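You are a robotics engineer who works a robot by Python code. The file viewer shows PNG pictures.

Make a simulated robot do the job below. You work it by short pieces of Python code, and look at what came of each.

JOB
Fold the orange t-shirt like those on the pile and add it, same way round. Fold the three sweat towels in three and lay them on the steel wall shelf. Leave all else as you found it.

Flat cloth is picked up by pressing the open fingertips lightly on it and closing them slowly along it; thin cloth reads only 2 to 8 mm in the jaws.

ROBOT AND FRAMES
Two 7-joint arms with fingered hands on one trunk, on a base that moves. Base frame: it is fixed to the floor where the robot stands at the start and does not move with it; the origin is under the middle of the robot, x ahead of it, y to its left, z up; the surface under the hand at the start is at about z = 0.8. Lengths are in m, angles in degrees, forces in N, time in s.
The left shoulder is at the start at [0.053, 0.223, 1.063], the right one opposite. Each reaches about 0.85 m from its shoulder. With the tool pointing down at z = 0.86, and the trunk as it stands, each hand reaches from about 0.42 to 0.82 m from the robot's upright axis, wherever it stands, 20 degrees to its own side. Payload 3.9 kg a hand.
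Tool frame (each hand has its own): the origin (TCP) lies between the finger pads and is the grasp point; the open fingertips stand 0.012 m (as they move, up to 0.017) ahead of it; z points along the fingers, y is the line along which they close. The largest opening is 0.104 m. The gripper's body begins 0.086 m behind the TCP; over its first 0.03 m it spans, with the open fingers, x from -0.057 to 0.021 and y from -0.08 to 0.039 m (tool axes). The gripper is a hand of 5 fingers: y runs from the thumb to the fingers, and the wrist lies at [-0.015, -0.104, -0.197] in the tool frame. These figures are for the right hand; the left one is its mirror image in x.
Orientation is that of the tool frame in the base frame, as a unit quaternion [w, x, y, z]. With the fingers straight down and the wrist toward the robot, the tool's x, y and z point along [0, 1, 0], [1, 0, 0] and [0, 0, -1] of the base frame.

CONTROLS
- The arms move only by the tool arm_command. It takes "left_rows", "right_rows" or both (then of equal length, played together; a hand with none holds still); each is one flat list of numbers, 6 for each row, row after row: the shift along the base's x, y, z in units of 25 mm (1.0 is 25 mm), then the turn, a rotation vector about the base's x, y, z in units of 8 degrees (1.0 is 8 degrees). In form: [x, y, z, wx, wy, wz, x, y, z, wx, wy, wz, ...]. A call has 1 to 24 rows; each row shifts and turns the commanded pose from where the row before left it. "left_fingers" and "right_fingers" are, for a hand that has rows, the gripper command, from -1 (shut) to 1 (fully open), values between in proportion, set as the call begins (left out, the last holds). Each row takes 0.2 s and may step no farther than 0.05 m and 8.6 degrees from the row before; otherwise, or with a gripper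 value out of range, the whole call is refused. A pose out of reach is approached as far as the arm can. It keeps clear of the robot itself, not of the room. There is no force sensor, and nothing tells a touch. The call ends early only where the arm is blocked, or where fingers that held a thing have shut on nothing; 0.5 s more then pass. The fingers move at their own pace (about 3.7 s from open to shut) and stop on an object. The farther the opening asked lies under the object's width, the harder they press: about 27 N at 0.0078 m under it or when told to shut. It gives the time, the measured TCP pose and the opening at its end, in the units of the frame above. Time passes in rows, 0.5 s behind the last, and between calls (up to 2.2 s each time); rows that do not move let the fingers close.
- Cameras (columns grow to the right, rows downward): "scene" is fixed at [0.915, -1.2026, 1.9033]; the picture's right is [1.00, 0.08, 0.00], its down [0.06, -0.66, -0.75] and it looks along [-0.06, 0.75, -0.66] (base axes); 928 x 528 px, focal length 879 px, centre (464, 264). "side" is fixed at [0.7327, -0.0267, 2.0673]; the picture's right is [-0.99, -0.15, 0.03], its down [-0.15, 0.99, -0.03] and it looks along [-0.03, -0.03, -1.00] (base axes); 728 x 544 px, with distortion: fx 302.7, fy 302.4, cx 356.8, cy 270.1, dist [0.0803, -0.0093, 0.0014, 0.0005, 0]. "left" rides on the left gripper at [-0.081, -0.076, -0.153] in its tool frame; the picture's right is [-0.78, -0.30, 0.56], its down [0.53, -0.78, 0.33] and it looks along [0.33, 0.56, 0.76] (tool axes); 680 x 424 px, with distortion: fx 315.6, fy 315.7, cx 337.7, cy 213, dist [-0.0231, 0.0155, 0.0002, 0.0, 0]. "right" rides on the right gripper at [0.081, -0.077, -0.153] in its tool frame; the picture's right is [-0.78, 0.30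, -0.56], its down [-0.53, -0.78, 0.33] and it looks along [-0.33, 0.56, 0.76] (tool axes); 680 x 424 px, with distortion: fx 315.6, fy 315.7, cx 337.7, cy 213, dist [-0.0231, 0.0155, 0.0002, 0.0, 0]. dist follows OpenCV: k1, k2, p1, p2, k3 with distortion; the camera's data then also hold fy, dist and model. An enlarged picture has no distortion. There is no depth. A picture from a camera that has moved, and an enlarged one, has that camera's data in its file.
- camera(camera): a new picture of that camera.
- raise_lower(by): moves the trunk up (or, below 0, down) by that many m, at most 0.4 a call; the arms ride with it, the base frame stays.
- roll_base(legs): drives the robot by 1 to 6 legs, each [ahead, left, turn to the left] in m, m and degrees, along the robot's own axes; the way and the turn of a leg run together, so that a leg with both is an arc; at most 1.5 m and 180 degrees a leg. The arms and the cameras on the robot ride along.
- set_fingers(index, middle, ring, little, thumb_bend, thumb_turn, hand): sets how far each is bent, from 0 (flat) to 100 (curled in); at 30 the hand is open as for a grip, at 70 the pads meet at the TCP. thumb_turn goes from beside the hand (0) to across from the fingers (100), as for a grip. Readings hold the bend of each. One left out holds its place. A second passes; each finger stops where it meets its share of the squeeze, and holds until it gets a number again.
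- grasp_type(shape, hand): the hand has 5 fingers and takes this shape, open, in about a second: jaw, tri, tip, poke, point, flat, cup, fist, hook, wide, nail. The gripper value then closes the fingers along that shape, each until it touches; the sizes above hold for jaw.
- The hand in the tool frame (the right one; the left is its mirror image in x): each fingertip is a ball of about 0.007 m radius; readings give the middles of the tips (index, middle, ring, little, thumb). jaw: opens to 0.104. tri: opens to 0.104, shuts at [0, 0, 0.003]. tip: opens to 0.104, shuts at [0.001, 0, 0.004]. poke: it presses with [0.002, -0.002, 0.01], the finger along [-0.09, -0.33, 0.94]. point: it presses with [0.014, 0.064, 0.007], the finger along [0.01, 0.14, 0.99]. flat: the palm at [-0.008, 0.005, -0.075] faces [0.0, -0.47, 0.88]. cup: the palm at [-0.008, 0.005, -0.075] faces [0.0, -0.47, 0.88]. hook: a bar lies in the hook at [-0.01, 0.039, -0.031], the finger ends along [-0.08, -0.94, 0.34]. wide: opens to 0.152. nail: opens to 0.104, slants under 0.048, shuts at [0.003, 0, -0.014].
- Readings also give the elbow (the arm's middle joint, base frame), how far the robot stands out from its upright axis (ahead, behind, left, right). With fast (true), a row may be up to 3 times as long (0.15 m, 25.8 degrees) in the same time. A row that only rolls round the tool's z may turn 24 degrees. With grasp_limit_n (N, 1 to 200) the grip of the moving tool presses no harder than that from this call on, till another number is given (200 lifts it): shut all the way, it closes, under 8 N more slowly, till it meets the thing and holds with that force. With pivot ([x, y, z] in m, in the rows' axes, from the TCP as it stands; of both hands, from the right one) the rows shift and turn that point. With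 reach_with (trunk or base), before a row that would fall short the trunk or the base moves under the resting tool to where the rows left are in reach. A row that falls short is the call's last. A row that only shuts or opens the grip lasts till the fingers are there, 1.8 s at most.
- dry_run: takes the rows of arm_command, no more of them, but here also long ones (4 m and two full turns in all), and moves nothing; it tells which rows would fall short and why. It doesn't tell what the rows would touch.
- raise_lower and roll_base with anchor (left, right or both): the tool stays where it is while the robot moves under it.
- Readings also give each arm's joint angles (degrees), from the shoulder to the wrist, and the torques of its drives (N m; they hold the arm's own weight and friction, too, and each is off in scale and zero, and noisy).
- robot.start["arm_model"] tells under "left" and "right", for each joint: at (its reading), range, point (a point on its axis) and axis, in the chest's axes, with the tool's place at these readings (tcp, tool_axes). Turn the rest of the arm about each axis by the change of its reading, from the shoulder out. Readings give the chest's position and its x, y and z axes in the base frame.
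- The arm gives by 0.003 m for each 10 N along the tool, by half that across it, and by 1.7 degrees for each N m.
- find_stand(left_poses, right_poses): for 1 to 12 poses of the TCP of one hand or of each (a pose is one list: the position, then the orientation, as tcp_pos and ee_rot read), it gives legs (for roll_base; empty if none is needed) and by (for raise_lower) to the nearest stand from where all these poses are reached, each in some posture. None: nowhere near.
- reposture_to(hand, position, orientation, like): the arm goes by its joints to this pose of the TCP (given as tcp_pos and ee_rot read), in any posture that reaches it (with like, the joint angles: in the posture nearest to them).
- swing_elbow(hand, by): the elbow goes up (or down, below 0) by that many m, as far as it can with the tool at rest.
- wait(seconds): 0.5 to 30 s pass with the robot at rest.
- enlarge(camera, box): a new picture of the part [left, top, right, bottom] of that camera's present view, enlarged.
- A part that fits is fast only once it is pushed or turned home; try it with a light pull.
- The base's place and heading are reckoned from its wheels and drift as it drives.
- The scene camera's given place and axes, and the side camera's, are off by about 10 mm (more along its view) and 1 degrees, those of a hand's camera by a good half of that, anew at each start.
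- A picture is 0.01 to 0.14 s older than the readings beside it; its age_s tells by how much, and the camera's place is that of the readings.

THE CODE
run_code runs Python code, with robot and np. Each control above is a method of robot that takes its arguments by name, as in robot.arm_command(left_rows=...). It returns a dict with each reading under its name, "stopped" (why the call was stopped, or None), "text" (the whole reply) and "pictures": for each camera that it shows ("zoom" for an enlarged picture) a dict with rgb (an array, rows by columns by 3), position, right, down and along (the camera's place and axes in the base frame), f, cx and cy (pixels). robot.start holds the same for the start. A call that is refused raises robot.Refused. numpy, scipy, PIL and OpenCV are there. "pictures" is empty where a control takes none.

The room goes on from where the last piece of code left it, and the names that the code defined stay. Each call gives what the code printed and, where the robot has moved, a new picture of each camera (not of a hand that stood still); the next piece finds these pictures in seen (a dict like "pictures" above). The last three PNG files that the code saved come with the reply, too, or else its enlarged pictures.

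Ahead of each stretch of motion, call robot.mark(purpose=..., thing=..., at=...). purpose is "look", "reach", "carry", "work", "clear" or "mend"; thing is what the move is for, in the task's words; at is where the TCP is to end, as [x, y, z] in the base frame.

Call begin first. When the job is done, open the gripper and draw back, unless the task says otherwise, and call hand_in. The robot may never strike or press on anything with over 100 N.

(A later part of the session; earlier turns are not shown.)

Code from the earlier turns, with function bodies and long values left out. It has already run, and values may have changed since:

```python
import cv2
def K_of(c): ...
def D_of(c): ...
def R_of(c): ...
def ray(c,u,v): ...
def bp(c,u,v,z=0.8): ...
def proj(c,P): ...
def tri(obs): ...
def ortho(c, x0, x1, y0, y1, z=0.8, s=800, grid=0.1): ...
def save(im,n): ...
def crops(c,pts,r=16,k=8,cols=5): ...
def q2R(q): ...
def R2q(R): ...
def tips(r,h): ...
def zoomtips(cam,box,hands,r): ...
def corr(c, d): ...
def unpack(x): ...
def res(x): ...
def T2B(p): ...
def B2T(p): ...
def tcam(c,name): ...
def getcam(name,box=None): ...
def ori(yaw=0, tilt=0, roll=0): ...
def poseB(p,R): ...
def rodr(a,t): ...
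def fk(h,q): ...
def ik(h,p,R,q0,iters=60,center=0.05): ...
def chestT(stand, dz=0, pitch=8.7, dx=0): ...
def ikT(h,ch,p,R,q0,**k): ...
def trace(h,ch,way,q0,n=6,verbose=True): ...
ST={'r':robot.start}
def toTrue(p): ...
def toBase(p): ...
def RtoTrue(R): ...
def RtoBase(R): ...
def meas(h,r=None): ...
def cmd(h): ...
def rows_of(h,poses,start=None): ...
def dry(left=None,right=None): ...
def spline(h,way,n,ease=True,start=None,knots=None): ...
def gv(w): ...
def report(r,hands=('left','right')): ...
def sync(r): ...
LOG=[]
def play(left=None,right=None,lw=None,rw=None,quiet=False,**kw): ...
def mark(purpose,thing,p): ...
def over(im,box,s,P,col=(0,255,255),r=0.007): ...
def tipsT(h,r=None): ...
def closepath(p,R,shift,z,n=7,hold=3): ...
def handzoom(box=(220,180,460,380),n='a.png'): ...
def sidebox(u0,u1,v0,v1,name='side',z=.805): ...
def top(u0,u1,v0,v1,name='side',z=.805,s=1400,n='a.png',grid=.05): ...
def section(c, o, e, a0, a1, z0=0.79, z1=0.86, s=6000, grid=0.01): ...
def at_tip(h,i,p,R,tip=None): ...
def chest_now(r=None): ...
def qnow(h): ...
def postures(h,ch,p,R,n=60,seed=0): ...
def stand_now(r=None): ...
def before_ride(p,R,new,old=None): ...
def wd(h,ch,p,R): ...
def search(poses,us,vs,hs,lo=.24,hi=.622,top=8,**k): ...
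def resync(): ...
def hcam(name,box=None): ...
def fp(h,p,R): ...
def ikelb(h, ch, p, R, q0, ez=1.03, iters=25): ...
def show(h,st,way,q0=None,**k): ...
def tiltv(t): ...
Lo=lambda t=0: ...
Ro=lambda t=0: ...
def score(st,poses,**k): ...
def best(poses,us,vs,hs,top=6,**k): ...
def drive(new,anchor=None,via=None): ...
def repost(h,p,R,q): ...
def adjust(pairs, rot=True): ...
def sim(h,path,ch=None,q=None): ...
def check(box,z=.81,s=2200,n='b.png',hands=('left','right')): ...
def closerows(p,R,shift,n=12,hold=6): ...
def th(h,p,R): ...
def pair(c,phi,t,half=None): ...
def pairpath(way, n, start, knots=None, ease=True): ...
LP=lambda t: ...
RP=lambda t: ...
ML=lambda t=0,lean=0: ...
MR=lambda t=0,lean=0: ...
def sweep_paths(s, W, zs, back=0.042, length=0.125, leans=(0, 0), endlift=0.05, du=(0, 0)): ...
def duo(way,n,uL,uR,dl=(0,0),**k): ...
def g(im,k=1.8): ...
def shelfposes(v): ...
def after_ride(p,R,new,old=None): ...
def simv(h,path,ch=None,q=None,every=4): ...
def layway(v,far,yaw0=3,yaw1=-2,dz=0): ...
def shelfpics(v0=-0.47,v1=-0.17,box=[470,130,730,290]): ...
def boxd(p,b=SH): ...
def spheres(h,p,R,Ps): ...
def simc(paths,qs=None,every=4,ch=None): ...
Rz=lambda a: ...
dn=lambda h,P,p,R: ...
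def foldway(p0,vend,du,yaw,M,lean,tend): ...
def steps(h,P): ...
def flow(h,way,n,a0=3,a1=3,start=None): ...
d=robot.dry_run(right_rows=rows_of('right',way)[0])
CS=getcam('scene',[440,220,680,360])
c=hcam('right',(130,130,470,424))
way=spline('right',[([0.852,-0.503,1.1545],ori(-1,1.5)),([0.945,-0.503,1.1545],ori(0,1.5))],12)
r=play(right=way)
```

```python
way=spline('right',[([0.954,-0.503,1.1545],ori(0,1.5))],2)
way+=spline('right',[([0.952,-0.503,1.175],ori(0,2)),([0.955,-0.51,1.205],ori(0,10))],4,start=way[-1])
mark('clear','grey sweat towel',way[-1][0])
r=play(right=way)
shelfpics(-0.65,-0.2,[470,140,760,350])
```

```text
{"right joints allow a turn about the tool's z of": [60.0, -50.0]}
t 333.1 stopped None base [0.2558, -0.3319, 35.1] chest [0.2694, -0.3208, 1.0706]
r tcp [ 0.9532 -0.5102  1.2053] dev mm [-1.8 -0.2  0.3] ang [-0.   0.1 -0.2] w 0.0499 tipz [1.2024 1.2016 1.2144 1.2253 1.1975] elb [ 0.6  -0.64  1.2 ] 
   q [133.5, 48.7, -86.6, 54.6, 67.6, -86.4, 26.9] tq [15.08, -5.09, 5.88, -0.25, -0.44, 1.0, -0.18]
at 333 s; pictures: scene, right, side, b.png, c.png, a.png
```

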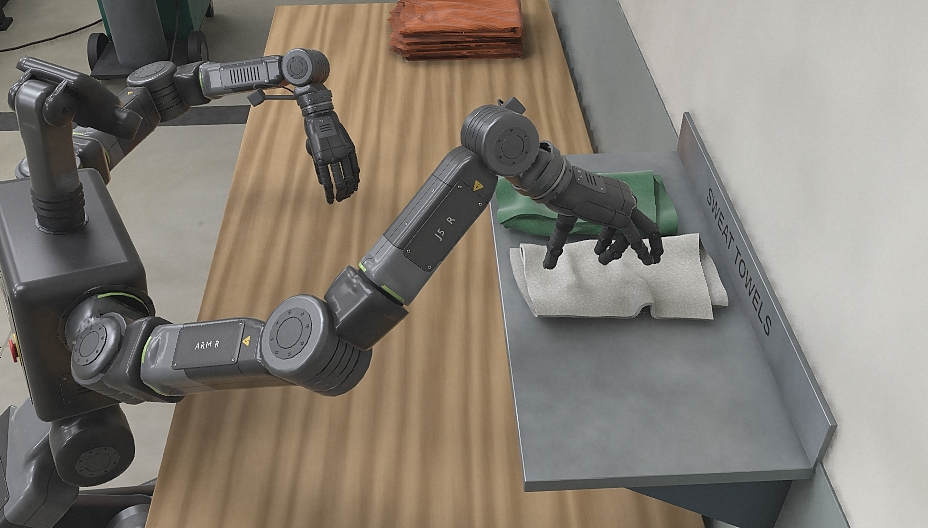

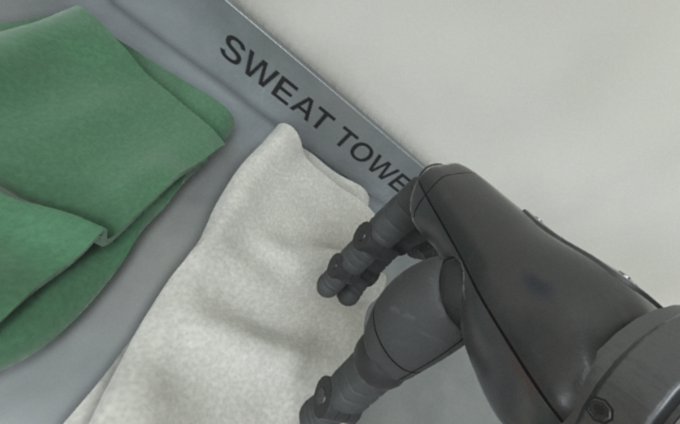

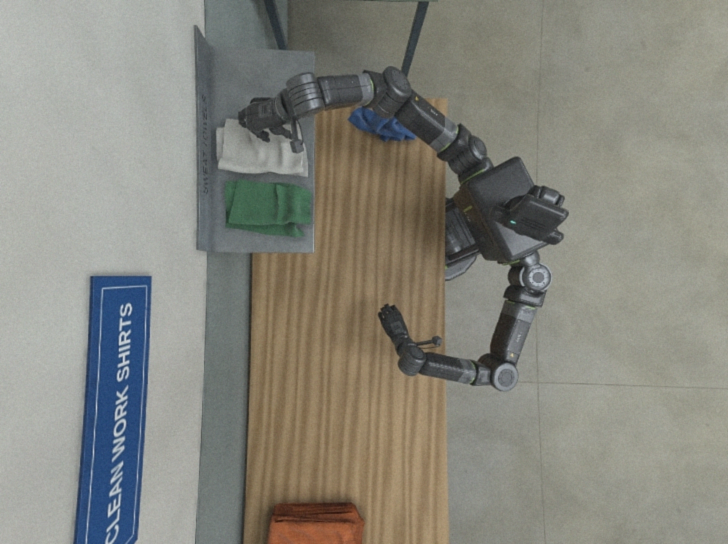

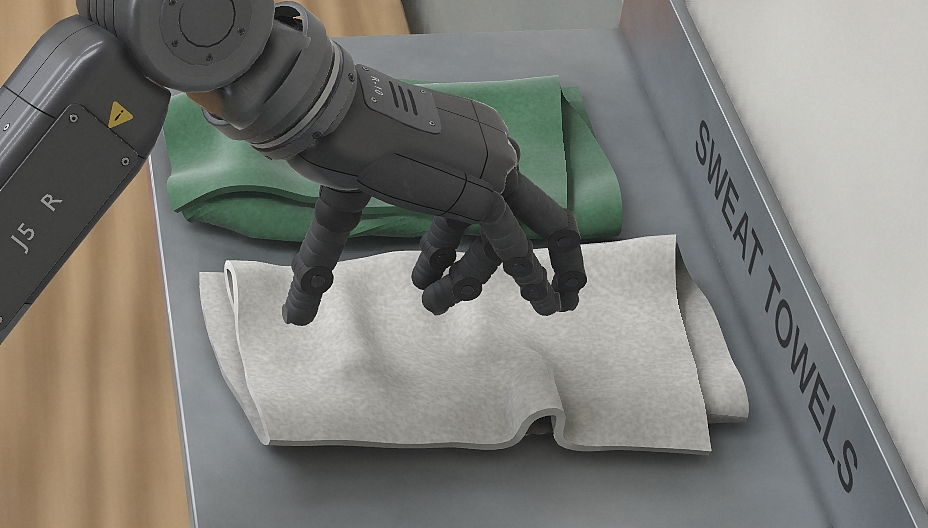

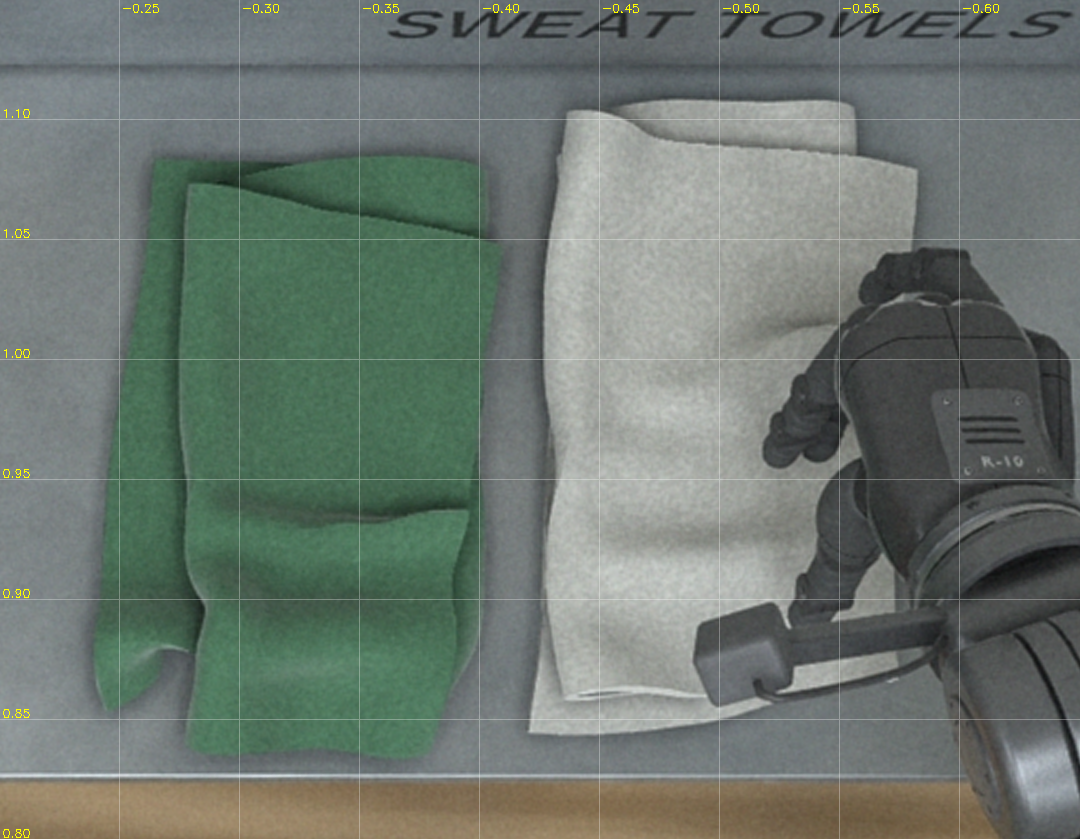

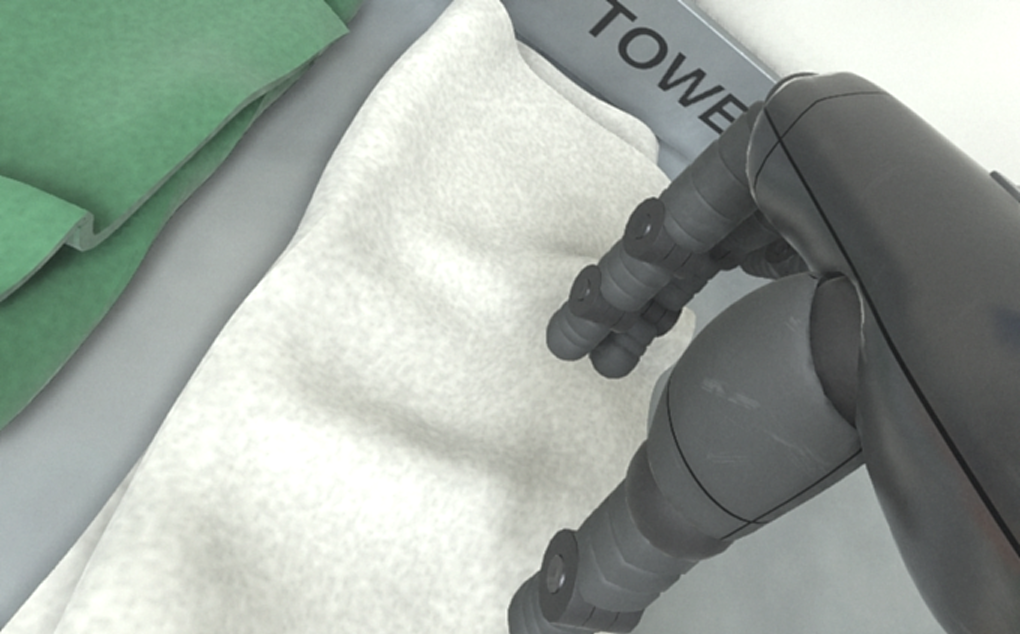

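```python
way=spline('right',[([0.925,-0.41,1.215],ori(2,8)),([0.913,-0.325,1.195],ori(2,1)),([0.912,-0.317,1.157],ori(2,0))],15)
way2=spline('right',[([0.795,-0.317,1.157],ori(2,0))],9,start=way[-1])
qs=simc({'right':way+way2},every=4)
d=robot.dry_run(right_rows=rows_of('right',way+way2)[0]);print(d['text'][:300])
if 'every row' in d['text']:
    mark('mend','green sweat towel',way2[-1][0])
    r=play(right=way+way2,rw=0.085,grasp_limit_n=10)
    print(r['right_fingertips'],tipsT('right').round(3))
    CS=getcam('scene',[420,130,680,290]);save(CS['rgb'],'b.png')
    top(0.72,1.1,-0.47,-0.17,'side',z=1.148,s=2200,n='c.png')
    c=hcam('right',(100,100,470,424));save(cv2.resize(np.clip(c['rgb']*1.3,0,255).astype(np.uint8),None,fx=1.5,fy=1.5,interpolation=cv2.INTER_CUBIC),'a.png')
```

```text
0 r [ 0.95 -0.5   1.21] e0.000 q[133  48 -86  55  67 -87  28] elbz 1.20 sh 0.049 hh 9.000
4 r [ 0.93 -0.44  1.21] e0.000 q[133  42 -86  57  68 -90  33] elbz 1.21 sh 0.056 hh 9.000
8 r [ 0.92 -0.36  1.21] e0.000 q[131  31 -85  49  69 -93  37] elbz 1.22 sh 0.052 hh 9.000
12 r [ 0.91 -0.32  1.18] e0.000 q[129  26 -85  44  71 -94  38] elbz 1.22 sh 0.024 hh 9.000
16 r [ 0.89 -0.32  1.16] e0.000 q[127  31 -85  57  71 -95  46] elbz 1.20 sh -0.001 hh 9.000
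20 r [ 0.83 -0.32  1.16] e0.000 q[ 129   37  -85   75   74 -101   57] elbz 1.20 sh -0.001 hh 9.000
23 r [ 0.8  -0.32  1.16] e0.000 q[ 131   39  -85   83   77 -104   63] elbz 1.21 sh 0.013 hh 9.000
min shelf -0.001, hands 9.000
every row is in reach
right fingertips at the last pose, as now bent (base frame): [[0.851, -0.208, 1.156], [0.855, -0.223, 1.155], [0.915, -0.23, 1.157], [0.907, -0.247, 1.17], [0.79, -0.233, 1.161]]
{"right joints allow a turn about the tool's z of": [70.0, -120.0]}
t 338.4 stopped None base [0.2558, -0.3319, 35.1] chest [0.2687, -0.3202, 1.0706]
r tcp [ 0.7933 -0.3162  1.1591] dev mm [-1.7  0.8  2.1] ang [ 0.  -0.7  0.2] w 0.0871 tipz [1.156  1.156  1.1588 1.1745 1.1555] elb [ 0.62 -0.59  1.21] 
   q [131.0, 39.4, -84.5, 83.9, 76.6, -103.9, 63.0] tq [14.28, -2.54, 5.45, -1.96, 0.07, -0.05, -0.28]
[[0.0069, 0.0526, 0.0038], [-0.0111, 0.0514, 0.0038], [-0.0271, 0.0512, 0.0009], [-0.0425, 0.0504, -0.0148], [-0.0003, -0.0521, 0.0029]] [[ 0.846 -0.307  1.156]
 [ 0.845 -0.325  1.156]
 [ 0.845 -0.341  1.159]
 [ 0.845 -0.357  1.175]
 [ 0.741 -0.318  1.156]]
at 340 s; pictures: scene, right, side, b.png, c.png, a.png
```

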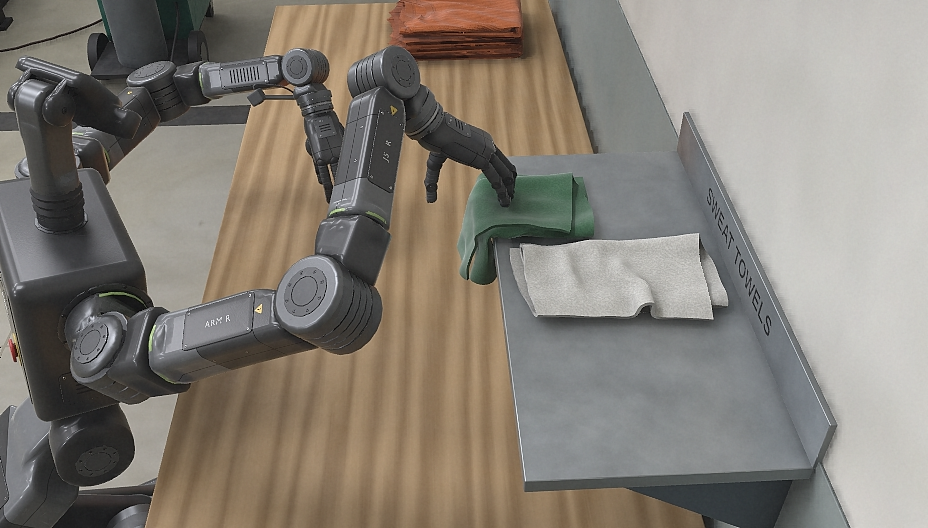

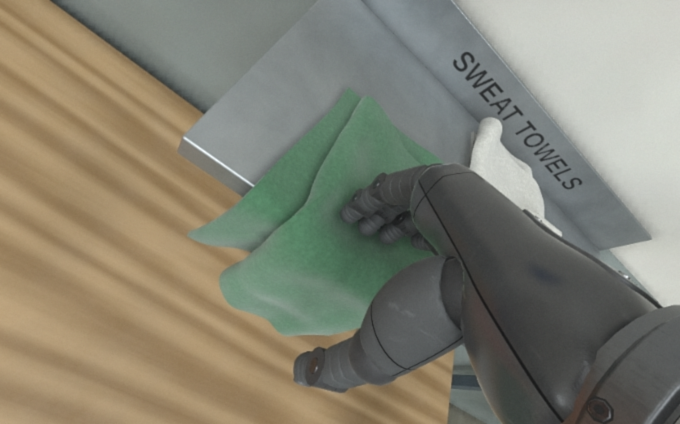

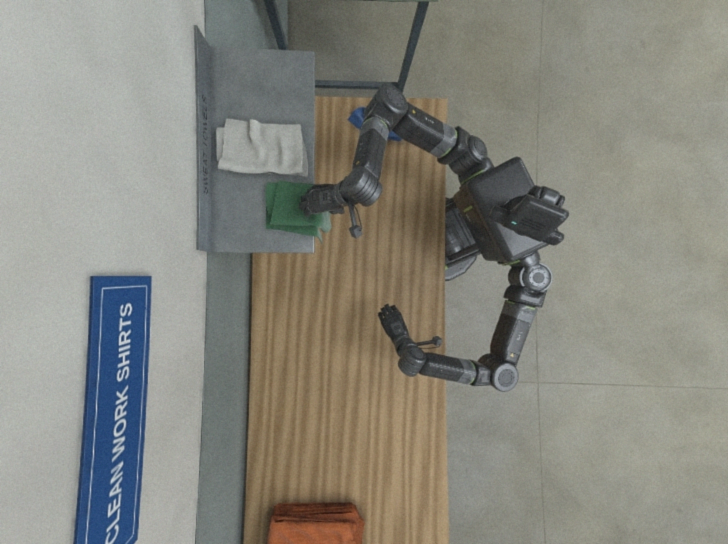

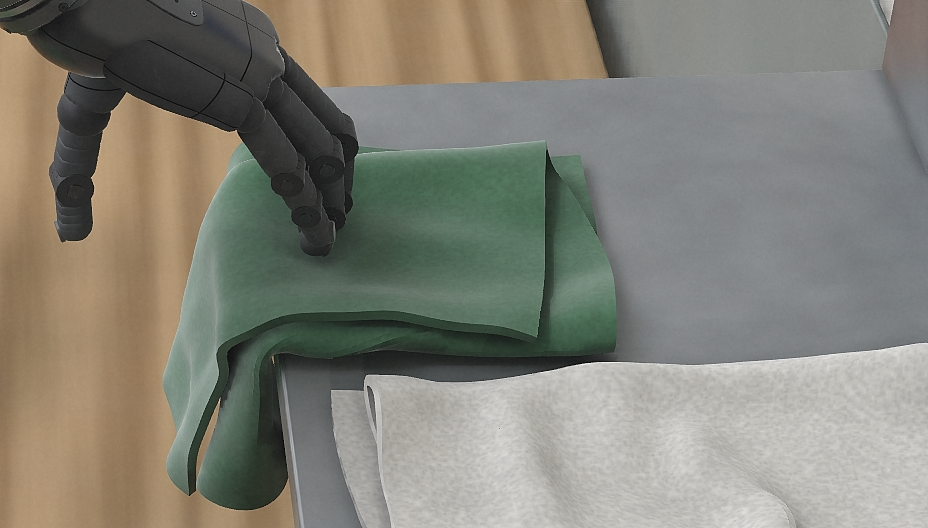

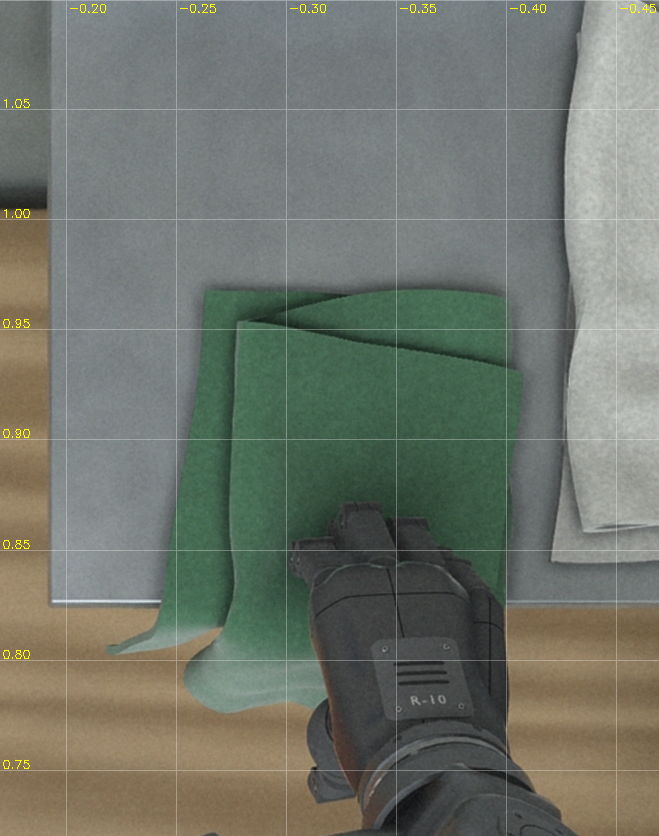

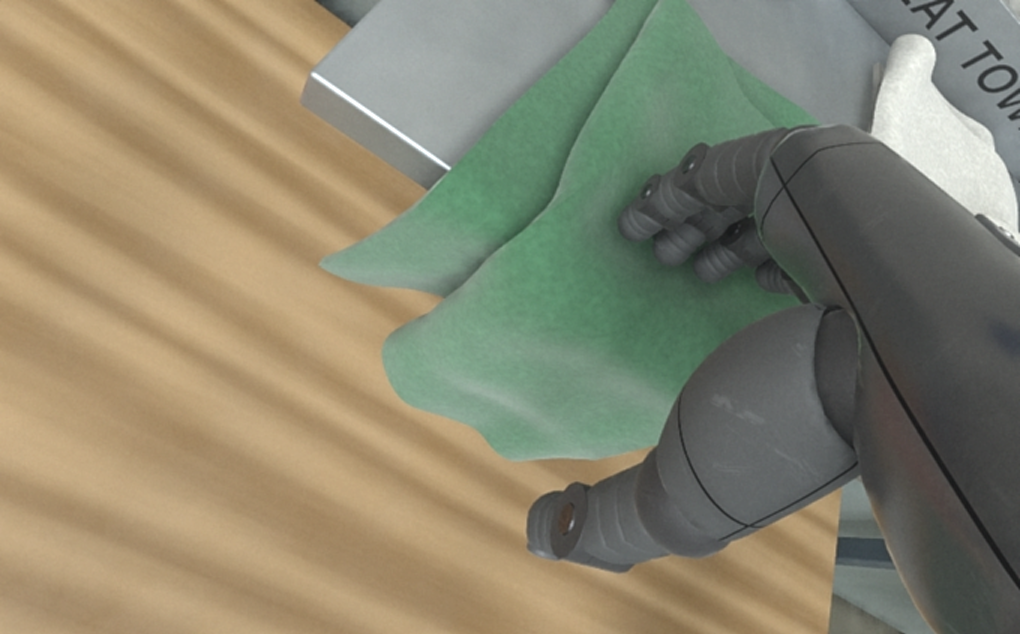

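```python
way=spline('right',[([0.941,-0.317,1.1568],ori(2,0))],13)
way2=spline('right',[([0.936,-0.319,1.178],ori(2,5)),([0.90,-0.34,1.225],ori(4,20)),([0.80,-0.40,1.245],ori(12,28))],9,start=way[-1])
qs=simc({'right':way+way2},every=4)
d=robot.dry_run(right_rows=rows_of('right',way+way2)[0]);print(d['text'][:300])
if 'every row' in d['text']:
    mark('mend','green sweat towel',way[-1][0])
    r=play(right=way+way2)
    shelfpics(-0.65,-0.17,[470,140,760,350])
```

```text
0 r [ 0.8  -0.32  1.16] e0.000 q[ 131   39  -85   82   77 -103   62] elbz 1.21 sh 0.008 hh 9.000
4 r [ 0.85 -0.32  1.16] e0.000 q[130  36 -87  71  75 -98  55] elbz 1.21 sh -0.001 hh 9.000
8 r [ 0.9  -0.32  1.16] e0.000 q[128  30 -89  53  73 -93  44] elbz 1.21 sh -0.001 hh 9.000
12 r [ 0.94 -0.32  1.16] e0.000 q[126  23 -89  36  73 -88  34] elbz 1.21 sh -0.001 hh 9.000
16 r [ 0.91 -0.33  1.22] e0.000 q[133  37 -89  67  64 -86  49] elbz 1.22 sh 0.060 hh 9.000
20 r [ 0.82 -0.39  1.24] e0.000 q[139  55 -85  98  64 -89  53] elbz 1.20 sh 0.086 hh 9.000
21 r [ 0.8  -0.4   1.24] e0.000 q[140  57 -83 102  66 -90  53] elbz 1.19 sh 0.089 hh 9.000
min shelf -0.001, hands 9.000
every row is in reach
right fingertips at the last pose, as now bent (base frame): [[0.914, -0.273, 1.265], [0.92, -0.289, 1.265], [0.925, -0.304, 1.268], [0.924, -0.321, 1.282], [0.833, -0.308, 1.219]]
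{"right joints allow a turn about the tool's z of": [120.0, -130.0]}
t 345.0 stopped None base [0.2558, -0.3319, 35.1] chest [0.2687, -0.3209, 1.0707]
r tcp [ 0.7979 -0.3998  1.2452] dev mm [-2.1  0.2  0.2] ang [ 0.1 -0.3  0. ] w 0.0811 tipz [1.2647 1.2644 1.2686 1.2821 1.2188] elb [ 0.58 -0.7   1.19] 
   q [140.0, 57.8, -83.1, 102.6, 65.6, -90.3, 52.6] tq [10.94, -4.79, 6.44, -3.4, -0.91, 0.78, -0.33]
at 345 s; pictures: scene, right, side, b.png, c.png, a.png
```

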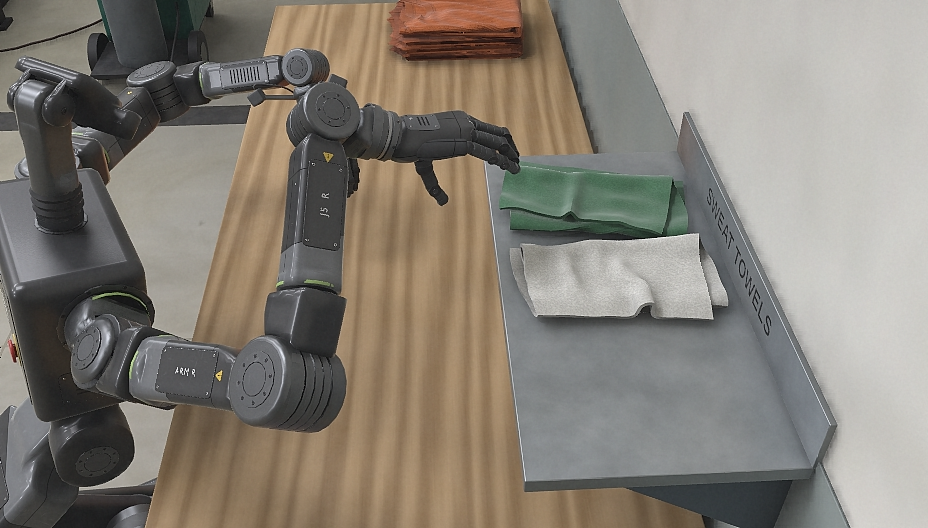

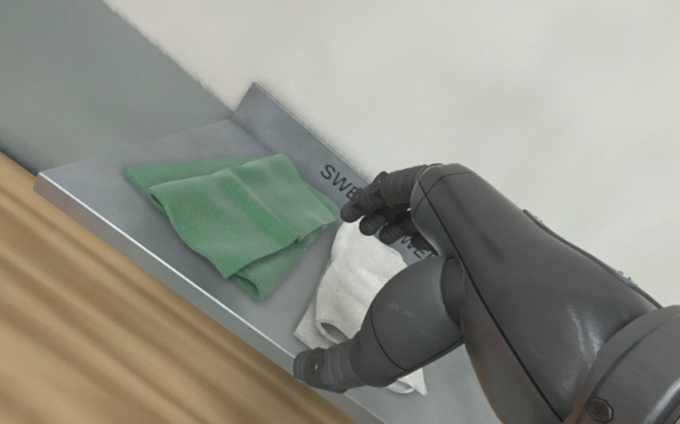

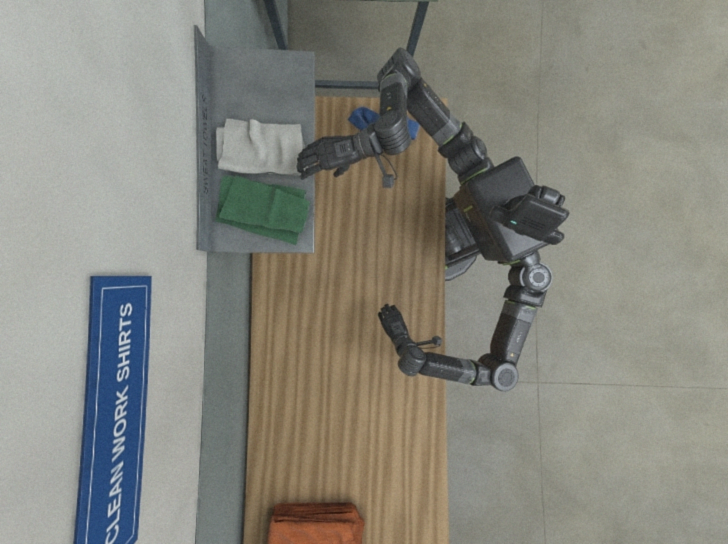

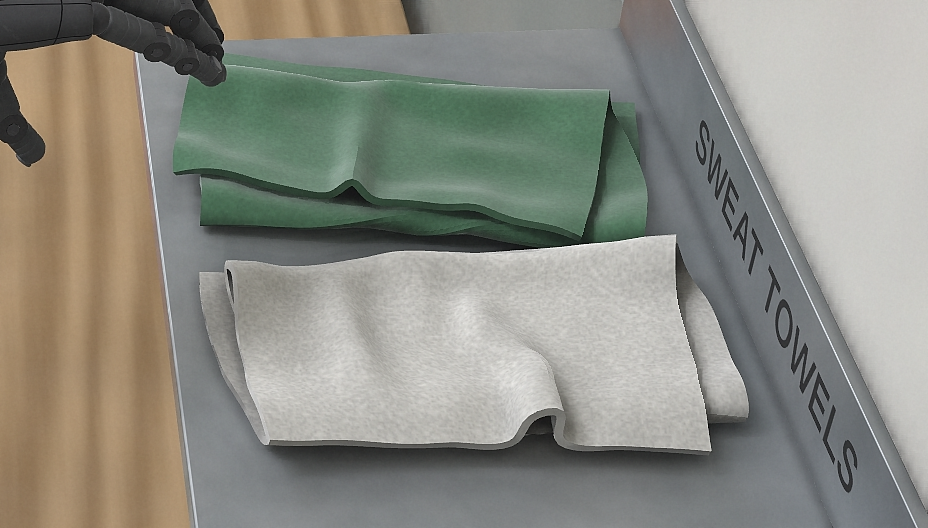

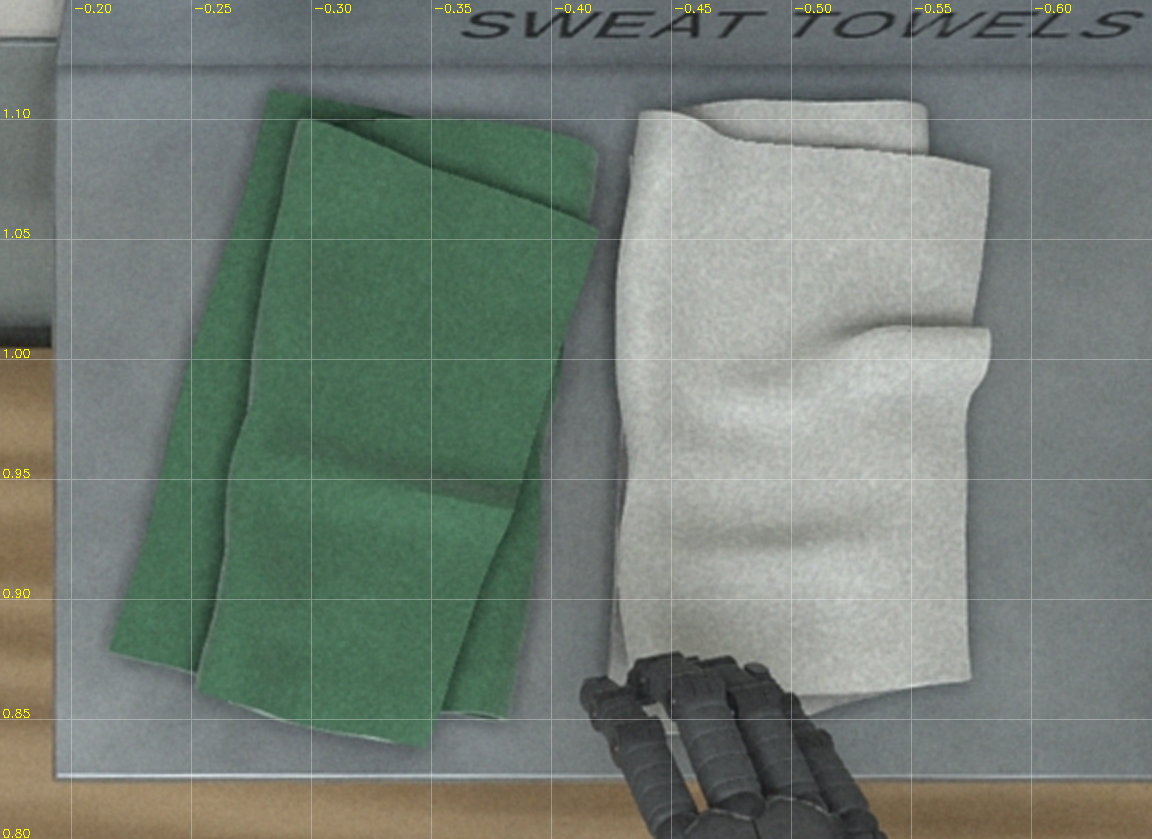

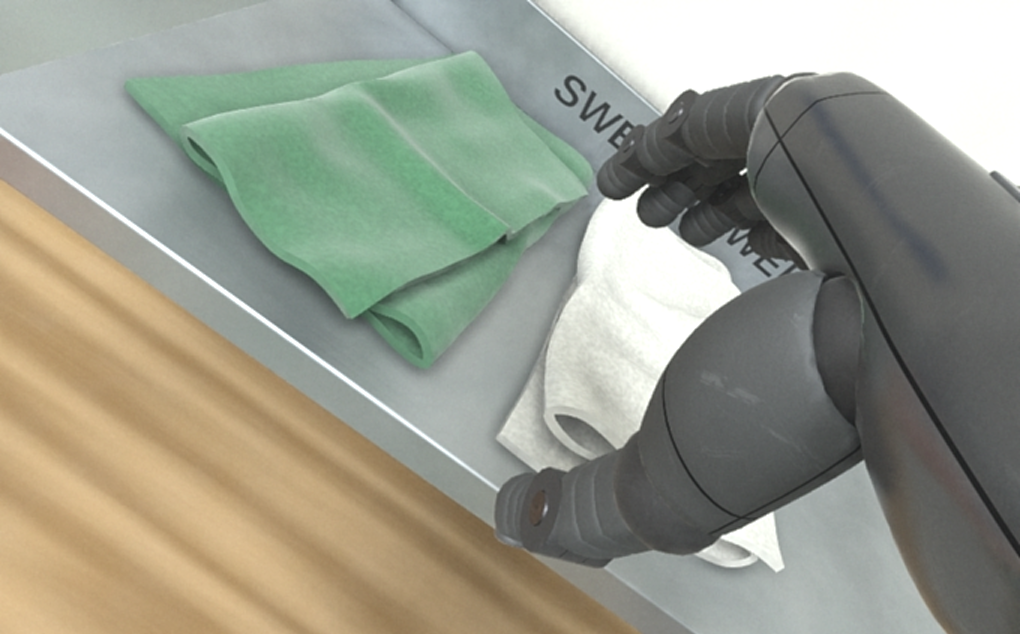

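```python
P=np.array([[0.58,-0.75,0.82]])
for nm in('left','right'):
    c=hcam(nm);print(nm,proj(c,P),c['position'])
cs=getcam('scene');print(proj(cs,P))
c=getcam('side');uv=proj(c,P)[0];print(uv)
c=getcam('side',[335,85,435,160]);save(np.clip(c['rgb']*1.6,0,255).astype(np.uint8),'a.png')
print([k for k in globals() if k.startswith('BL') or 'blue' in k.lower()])
import os;print(os.listdir('.'))
```

```text
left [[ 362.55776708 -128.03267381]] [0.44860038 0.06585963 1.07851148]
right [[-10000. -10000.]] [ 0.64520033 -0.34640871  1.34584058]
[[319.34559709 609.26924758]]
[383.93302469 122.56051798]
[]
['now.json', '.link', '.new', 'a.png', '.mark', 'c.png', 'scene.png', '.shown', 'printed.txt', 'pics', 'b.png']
at 345 s; pictures: a.png
```

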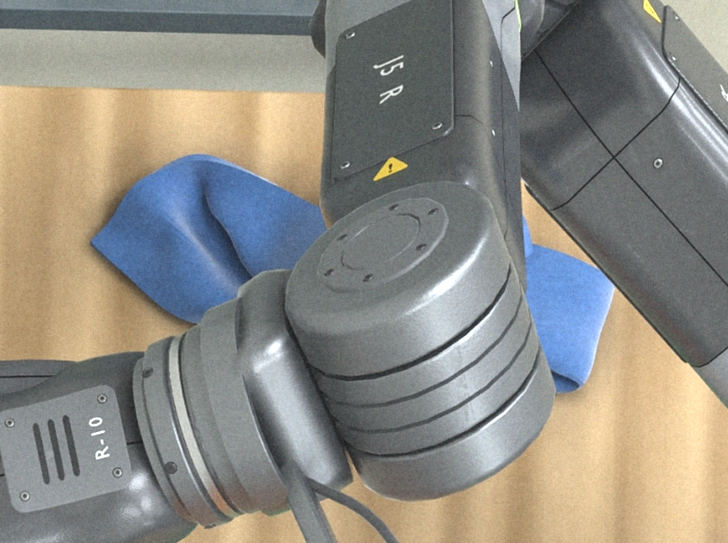

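```python
G=[('left',[0.57,-0.765,0.83],ML()),('right',[0.705,-0.77,0.812],MR())]
H=[('left',[0.46,-0.45,1.24],ML(-25)),('right',[0.66,-0.45,1.24],MR(25))]
Ly=[('left',[0.46,-0.70,0.83],ML()),('right',[0.66,-0.70,0.83],MR()),('left',[0.46,-0.30,1.2],ML(-25)),('right',[0.66,-0.30,1.2],MR(25))]
Fd=[('left',[0.48,-0.33,0.83],ML(-15)),('right',[0.63,-0.33,0.83],MR(-10)),('right',[0.48,-0.38,0.815],ori(0))]
best(G+H+Ly+Fd,[0.03,0.08,0.13],[-0.6,-0.54,-0.48,-0.42],[-20,-10,0],top=10)
import glob;print(sorted(glob.glob('pics/*'))[-5:],len(glob.glob('pics/*')))
```

```text
[  0.86   0.13  -0.42 -10.  ]
[ 0.859  0.13  -0.48   0.   ]
[-0.003  0.08  -0.48   0.   ]
[-0.031  0.13  -0.42   0.   ]
[ -0.187   0.13   -0.54  -20.   ]
[-0.189  0.13  -0.54   0.   ]
[ -0.19   0.08  -0.6  -10.  ]
[ -0.191   0.13   -0.54  -10.   ]
[ -0.197   0.08   -0.54  -10.   ]
[-0.199  0.08  -0.54   0.   ]
['pics/470_scene.png', 'pics/471_side.json', 'pics/471_side.png', 'pics/472_zoom.json', 'pics/472_zoom.png'] 1162
at 345 s; pictures: none, as the robot has not moved
```

```python
for st in[(0.08,-0.55,-8),(0.03,-0.58,-5)]:
    print(st)
    for p in G+H+Ly+Fd: show(p[0],st,[p[1:]])
```

```text
(0.08, -0.55, -8)
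l [ 0.57 -0.76  0.83] e 0.000 [ 93.   5. -87.  72.  95. -54. -18.] elb [ 0.49 -0.37  1.03] wr [ 0.59 -0.66  1.03]
r [ 0.7  -0.77  0.81] e 0.000 [ 91.  10. -71.  20. 108. -88. -90.] elb [ 0.42 -0.86  1.02] wr [ 0.72 -0.87  1.01]
l [ 0.46 -0.45  1.24] e 0.000 [  97.   27.   -6.   98.  110. -109.    4.] elb [ 0.48 -0.23  1.07] wr [ 0.48 -0.27  1.37]
r [ 0.66 -0.45  1.24] e 0.030 [126. -17. -55.   7. 123. -86. -56.] elb [ 0.38 -0.71  1.22] wr [ 0.64 -0.64  1.36]
l [ 0.46 -0.7   0.83] e 0.000 [ 93.  19. -90. 107.  79. -53.   8.] elb [ 0.49 -0.29  1.03] wr [ 0.47 -0.6   1.03]
r [ 0.66 -0.7   0.83] e 0.000 [ 91.  21. -82.  56. 115. -75. -68.] elb [ 0.39 -0.92  1.03] wr [ 0.67 -0.8   1.03]
l [ 0.46 -0.3   1.2 ] e 0.000 [  87.   54.   -5.   93.  130. -110.  -14.] elb [ 0.39 -0.1   1.04] wr [ 0.48 -0.12  1.33]
r [ 0.66 -0.3   1.2 ] e 0.060 [126. -22. -90.  21. 157. -62. -53.] elb [ 0.38 -0.67  1.2 ] wr [ 0.62 -0.51  1.3 ]
l [ 0.48 -0.33  0.83] e 0.000 [ 72.  87. -75. 115. 134. -55. -75.] elb [ 0.24 -0.02  1.05] wr [ 0.5  -0.18  0.99]
r [ 0.63 -0.33  0.83] e 0.048 [ 95. -22. -90.  40. 104. -62. -39.] elb [ 0.41 -0.68  1.05] wr [ 0.61 -0.44  1.04]
r [ 0.48 -0.38  0.82] e 0.000 [ 93. -19. -95.  90.  48. -95. 101.] elb [ 0.42 -0.69  1.03] wr [ 0.38 -0.4   1.01]
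(0.03, -0.58, -5)
l [ 0.57 -0.76  0.83] e 0.000 [ 92.   1. -86.  59. 102. -58. -33.] elb [ 0.43 -0.4   1.03] wr [ 0.59 -0.66  1.03]
r [ 0.7  -0.77  0.81] e 0.024 [ 94.   4. -97.   7. 134. -85. -95.] elb [ 0.39 -0.84  1.04] wr [ 0.69 -0.87  1.01]
l [ 0.46 -0.45  1.24] e 0.000 [  98.   24.   -7.   85.  106. -113.   -9.] elb [ 0.41 -0.25  1.08] wr [ 0.48 -0.27  1.37]
r [ 0.66 -0.45  1.24] e 0.062 [125. -16. -62.   7. 129. -80. -57.] elb [ 0.35 -0.72  1.21] wr [ 0.61 -0.65  1.34]
l [ 0.46 -0.7   0.83] e 0.000 [ 92.  20. -89.  99.  89. -53.  -8.] elb [ 0.42 -0.3   1.03] wr [ 0.48 -0.6   1.03]
r [ 0.66 -0.7   0.83] e 0.000 [ 91.  12. -76.  36. 111. -80. -75.] elb [ 0.38 -0.88  1.03] wr [ 0.67 -0.8   1.03]
l [ 0.46 -0.3   1.2 ] e 0.000 [  94.   51.  -15.   77.  125. -114.  -27.] elb [ 0.34 -0.13  1.07] wr [ 0.48 -0.12  1.33]
r [ 0.66 -0.3   1.2 ] e 0.094 [123. -22. -90.  18. 155. -59. -55.] elb [ 0.34 -0.69  1.19] wr [ 0.58 -0.53  1.29]
l [ 0.48 -0.33  0.83] e 0.000 [ 75.  76. -75.  99. 134. -64. -78.] elb [ 0.22 -0.06  1.03] wr [ 0.5  -0.18  0.99]
r [ 0.63 -0.33  0.83] e 0.079 [ 95. -22. -90.  34. 105. -59. -43.] elb [ 0.37 -0.69  1.05] wr [ 0.58 -0.47  1.04]
r [ 0.48 -0.38  0.82] e 0.000 [ 93. -21. -94.  77.  48. -89.  94.] elb [ 0.37 -0.7   1.03] wr [ 0.38 -0.4   1.01]
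at 345 s; pictures: none, as the robot has not moved
```

```python
way=flow('right',[([0.735,-0.52,1.215],ori(24,24)),([0.70,-0.68,1.06],ori(38,10)),([0.682,-0.775,0.895],ori(45,0))],16)
s=steps('right',way);print(s)
qs=simc({'right':way},every=3)
d=robot.dry_run(right_rows=rows_of('right',way)[0]);print(d['text'][:200])
if 'every row' in d['text'] and s[0]<0.0498 and s[1]<8.5:
    mark('reach','blue sweat towel',way[-1][0])
    r=play(right=way,rw=0.045)
    c=hcam('right',(60,60,460,424));save(cv2.resize(np.clip(c['rgb']*1.5,0,255).astype(np.uint8),None,fx=1.5,fy=1.5,interpolation=cv2.INTER_CUBIC),'a.png')
    c=getcam('side',[335,85,435,160]);save(np.clip(c['rgb']*1.6,0,255).astype(np.uint8),'b.png')
    check((0.55,0.80,-0.88,-0.65),z=0.804,s=3200,n='c.png',hands=('right',))
```

```text
(np.float64(0.04381667423863352), np.float64(4.018947148198026))
0 r [ 0.79 -0.41  1.24] e0.000 q[140  59 -82 103  67 -90  51] elbz 1.19 sh 0.090 hh 9.000
3 r [ 0.75 -0.49  1.23] e0.000 q[142  75 -76 111  80 -91  38] elbz 1.14 sh 0.095 hh 9.000
6 r [ 0.72 -0.6   1.16] e0.000 q[140  95 -73 111  95 -91  14] elbz 1.06 sh 0.080 hh 9.000
9 r [ 0.7  -0.68  1.06] e0.000 q[134 110 -77 108 102 -91  -9] elbz 1.01 sh 0.056 hh 9.000
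12 r [ 0.69 -0.75  0.95] e0.000 q[129 120 -87 102 103 -88 -31] elbz 0.99 sh 0.109 hh 9.000
15 r [ 0.68 -0.78  0.9 ] e0.000 q[126 123 -94  99 102 -83 -41] elbz 0.99 sh 0.142 hh 9.000
min shelf 0.055, hands 9.000
every row is in reach
right fingertips at the last pose, as now bent (base frame): [[0.834, -0.639, 0.892], [0.848, -0.649, 0.892], [0.861, -0.658, 0.895], [0.874, -0.667, 0.911], [0.779, -0.721, 0.89
{"right joints allow a turn about the tool's z of": [230.0, -70.0]}
t 349.1 stopped None base [0.2558, -0.3319, 35.1] chest [0.2681, -0.3224, 1.0705]
r tcp [ 0.6806 -0.7748  0.8957] dev mm [-1.4  0.2  0.7] ang [ 0.2 -0.1 -0.1] w 0.0452 tipz [0.8921 0.8909 0.8949 0.908  0.8921] elb [ 0.35 -0.83  0.96] 
   q [138.6, 124.0, -97.7, 98.6, 96.6, -90.8, -39.6] tq [0.13, -9.18, 7.06, 1.4, 0.49, 0.72, -0.24]
at 349 s; pictures: scene, right, side, a.png, b.png, c.png
```

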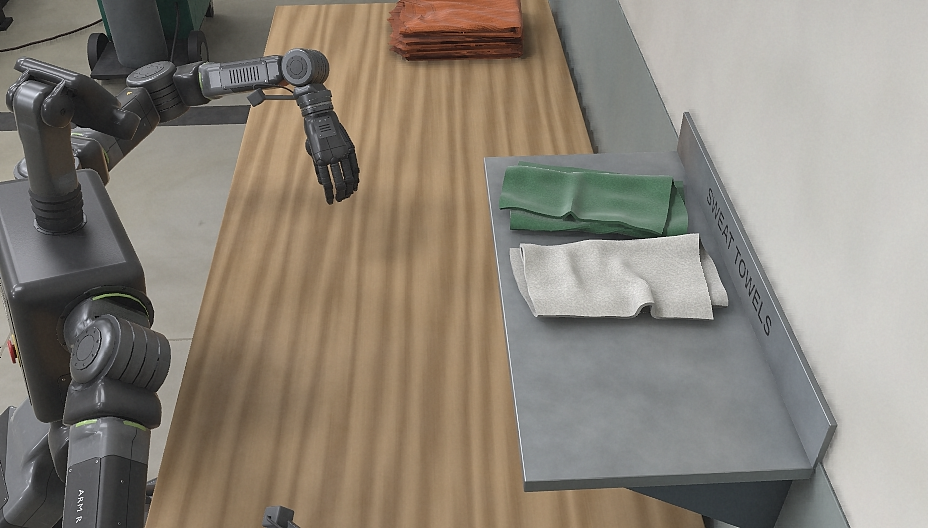

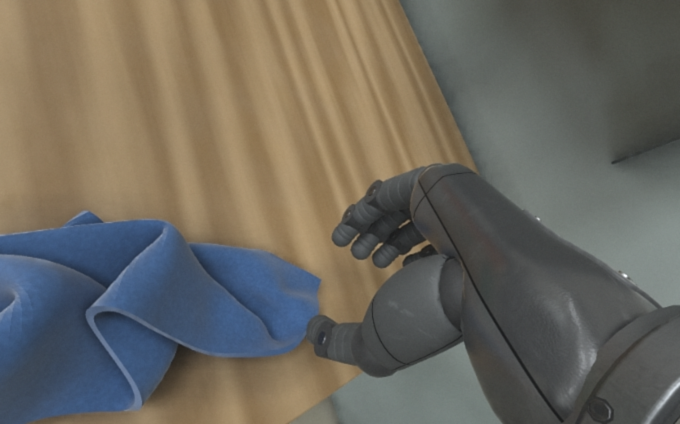

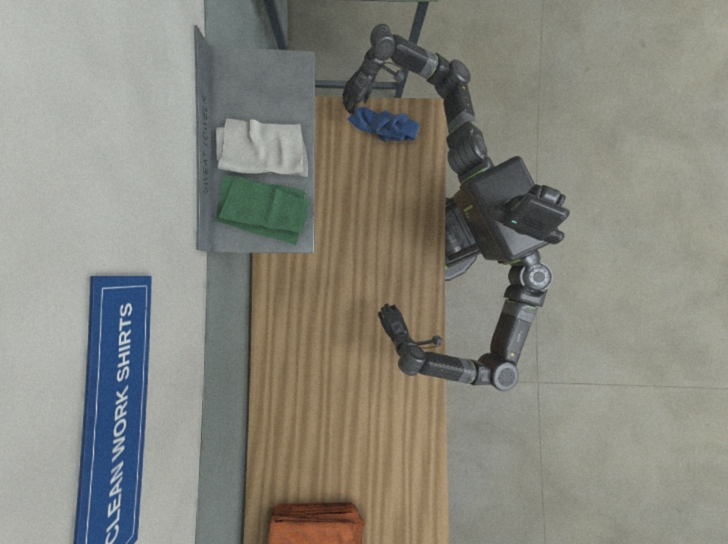

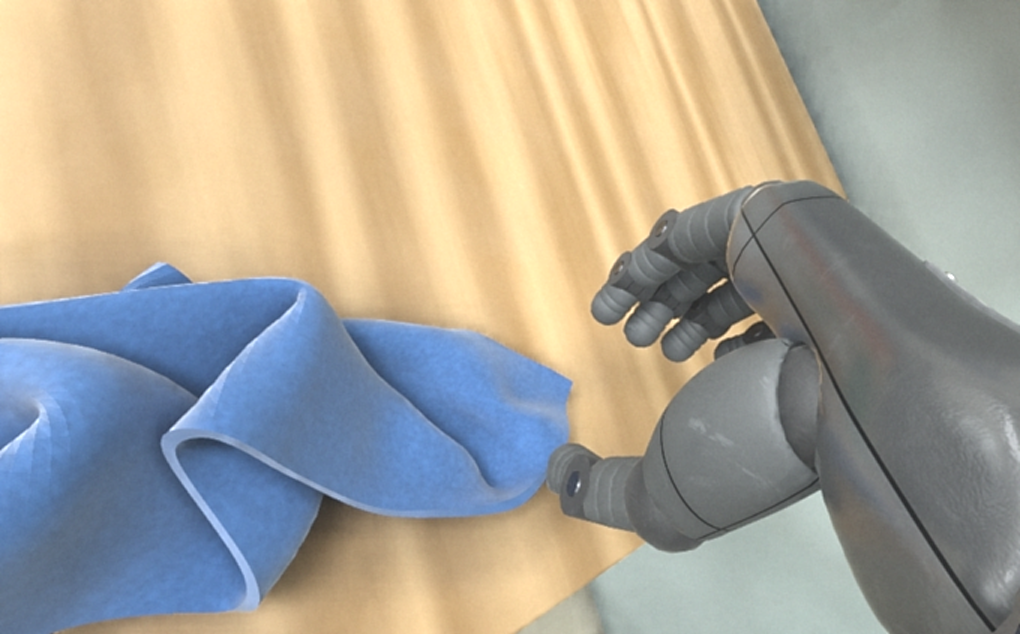

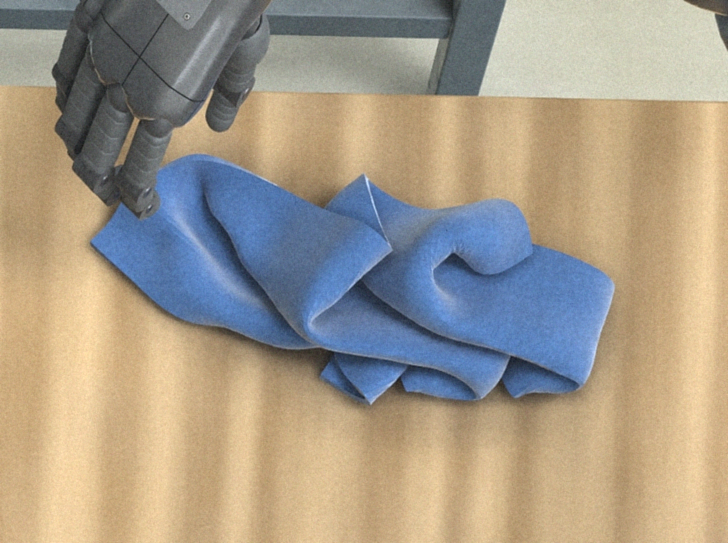

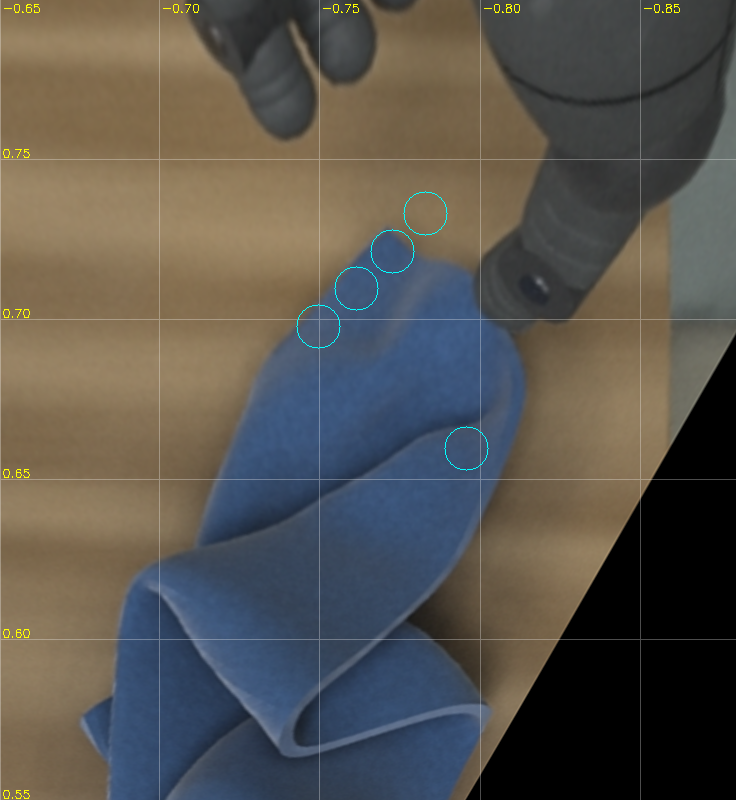

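```python
Ra=ori(35,0);pa=np.array([0.689,-0.782,0.8113])
way=spline('right',[([0.698,-0.776,0.845],ori(37,0)),([0.697,-0.776,0.821],Ra),(pa+[0.002,0.001,0.0035],Ra),(pa,Ra)],9,knots=[0,.45,.7,.9,1])
d=robot.dry_run(right_rows=rows_of('right',way)[0]);print(d['text'][:100])
if 'every row' in d['text']:
    mark('reach','blue sweat towel',pa)
    r=play(right=way,rw=0.036)
    print(tipsT('right').round(3))
    c=hcam('right',(200,160,440,400));save(cv2.resize(np.clip(c['rgb']*1.7,0,255).astype(np.uint8),None,fx=1.5,fy=1.5,interpolation=cv2.INTER_CUBIC),'a.png')
    c=getcam('side',[335,85,435,160]);save(np.clip(c['rgb']*1.6,0,255).astype(np.uint8),'b.png')
```

```text
every row is in reach
right fingertips at the last pose, as now bent (base frame): [[0.835, -0.662, 
{"right joints allow a turn about the tool's z of": [180.0, -130.0]}
t 351.4 stopped None base [0.2559, -0.3319, 35.1] chest [0.2674, -0.3222, 1.0714]
r tcp [ 0.6878 -0.7813  0.8141] dev mm [-1.2  0.7  2.8] ang [ 0.  -0.4 -0.1] w 0.0364 tipz [0.8096 0.8102 0.8125 0.8262 0.811 ] elb [ 0.32 -0.82  0.93] 
   q [139.2, 130.7, -109.1, 100.2, 88.7, -76.6, -36.7] tq [-1.54, -7.97, 5.6, 1.13, 0.15, -0.01, -0.26]
[[ 0.705 -0.762  0.81 ]
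 [ 0.715 -0.776  0.81 ]
 [ 0.725 -0.788  0.812]
 [ 0.735 -0.8    0.826]
 [ 0.667 -0.796  0.811]]
at 351 s; pictures: scene, right, side, a.png, b.png
```

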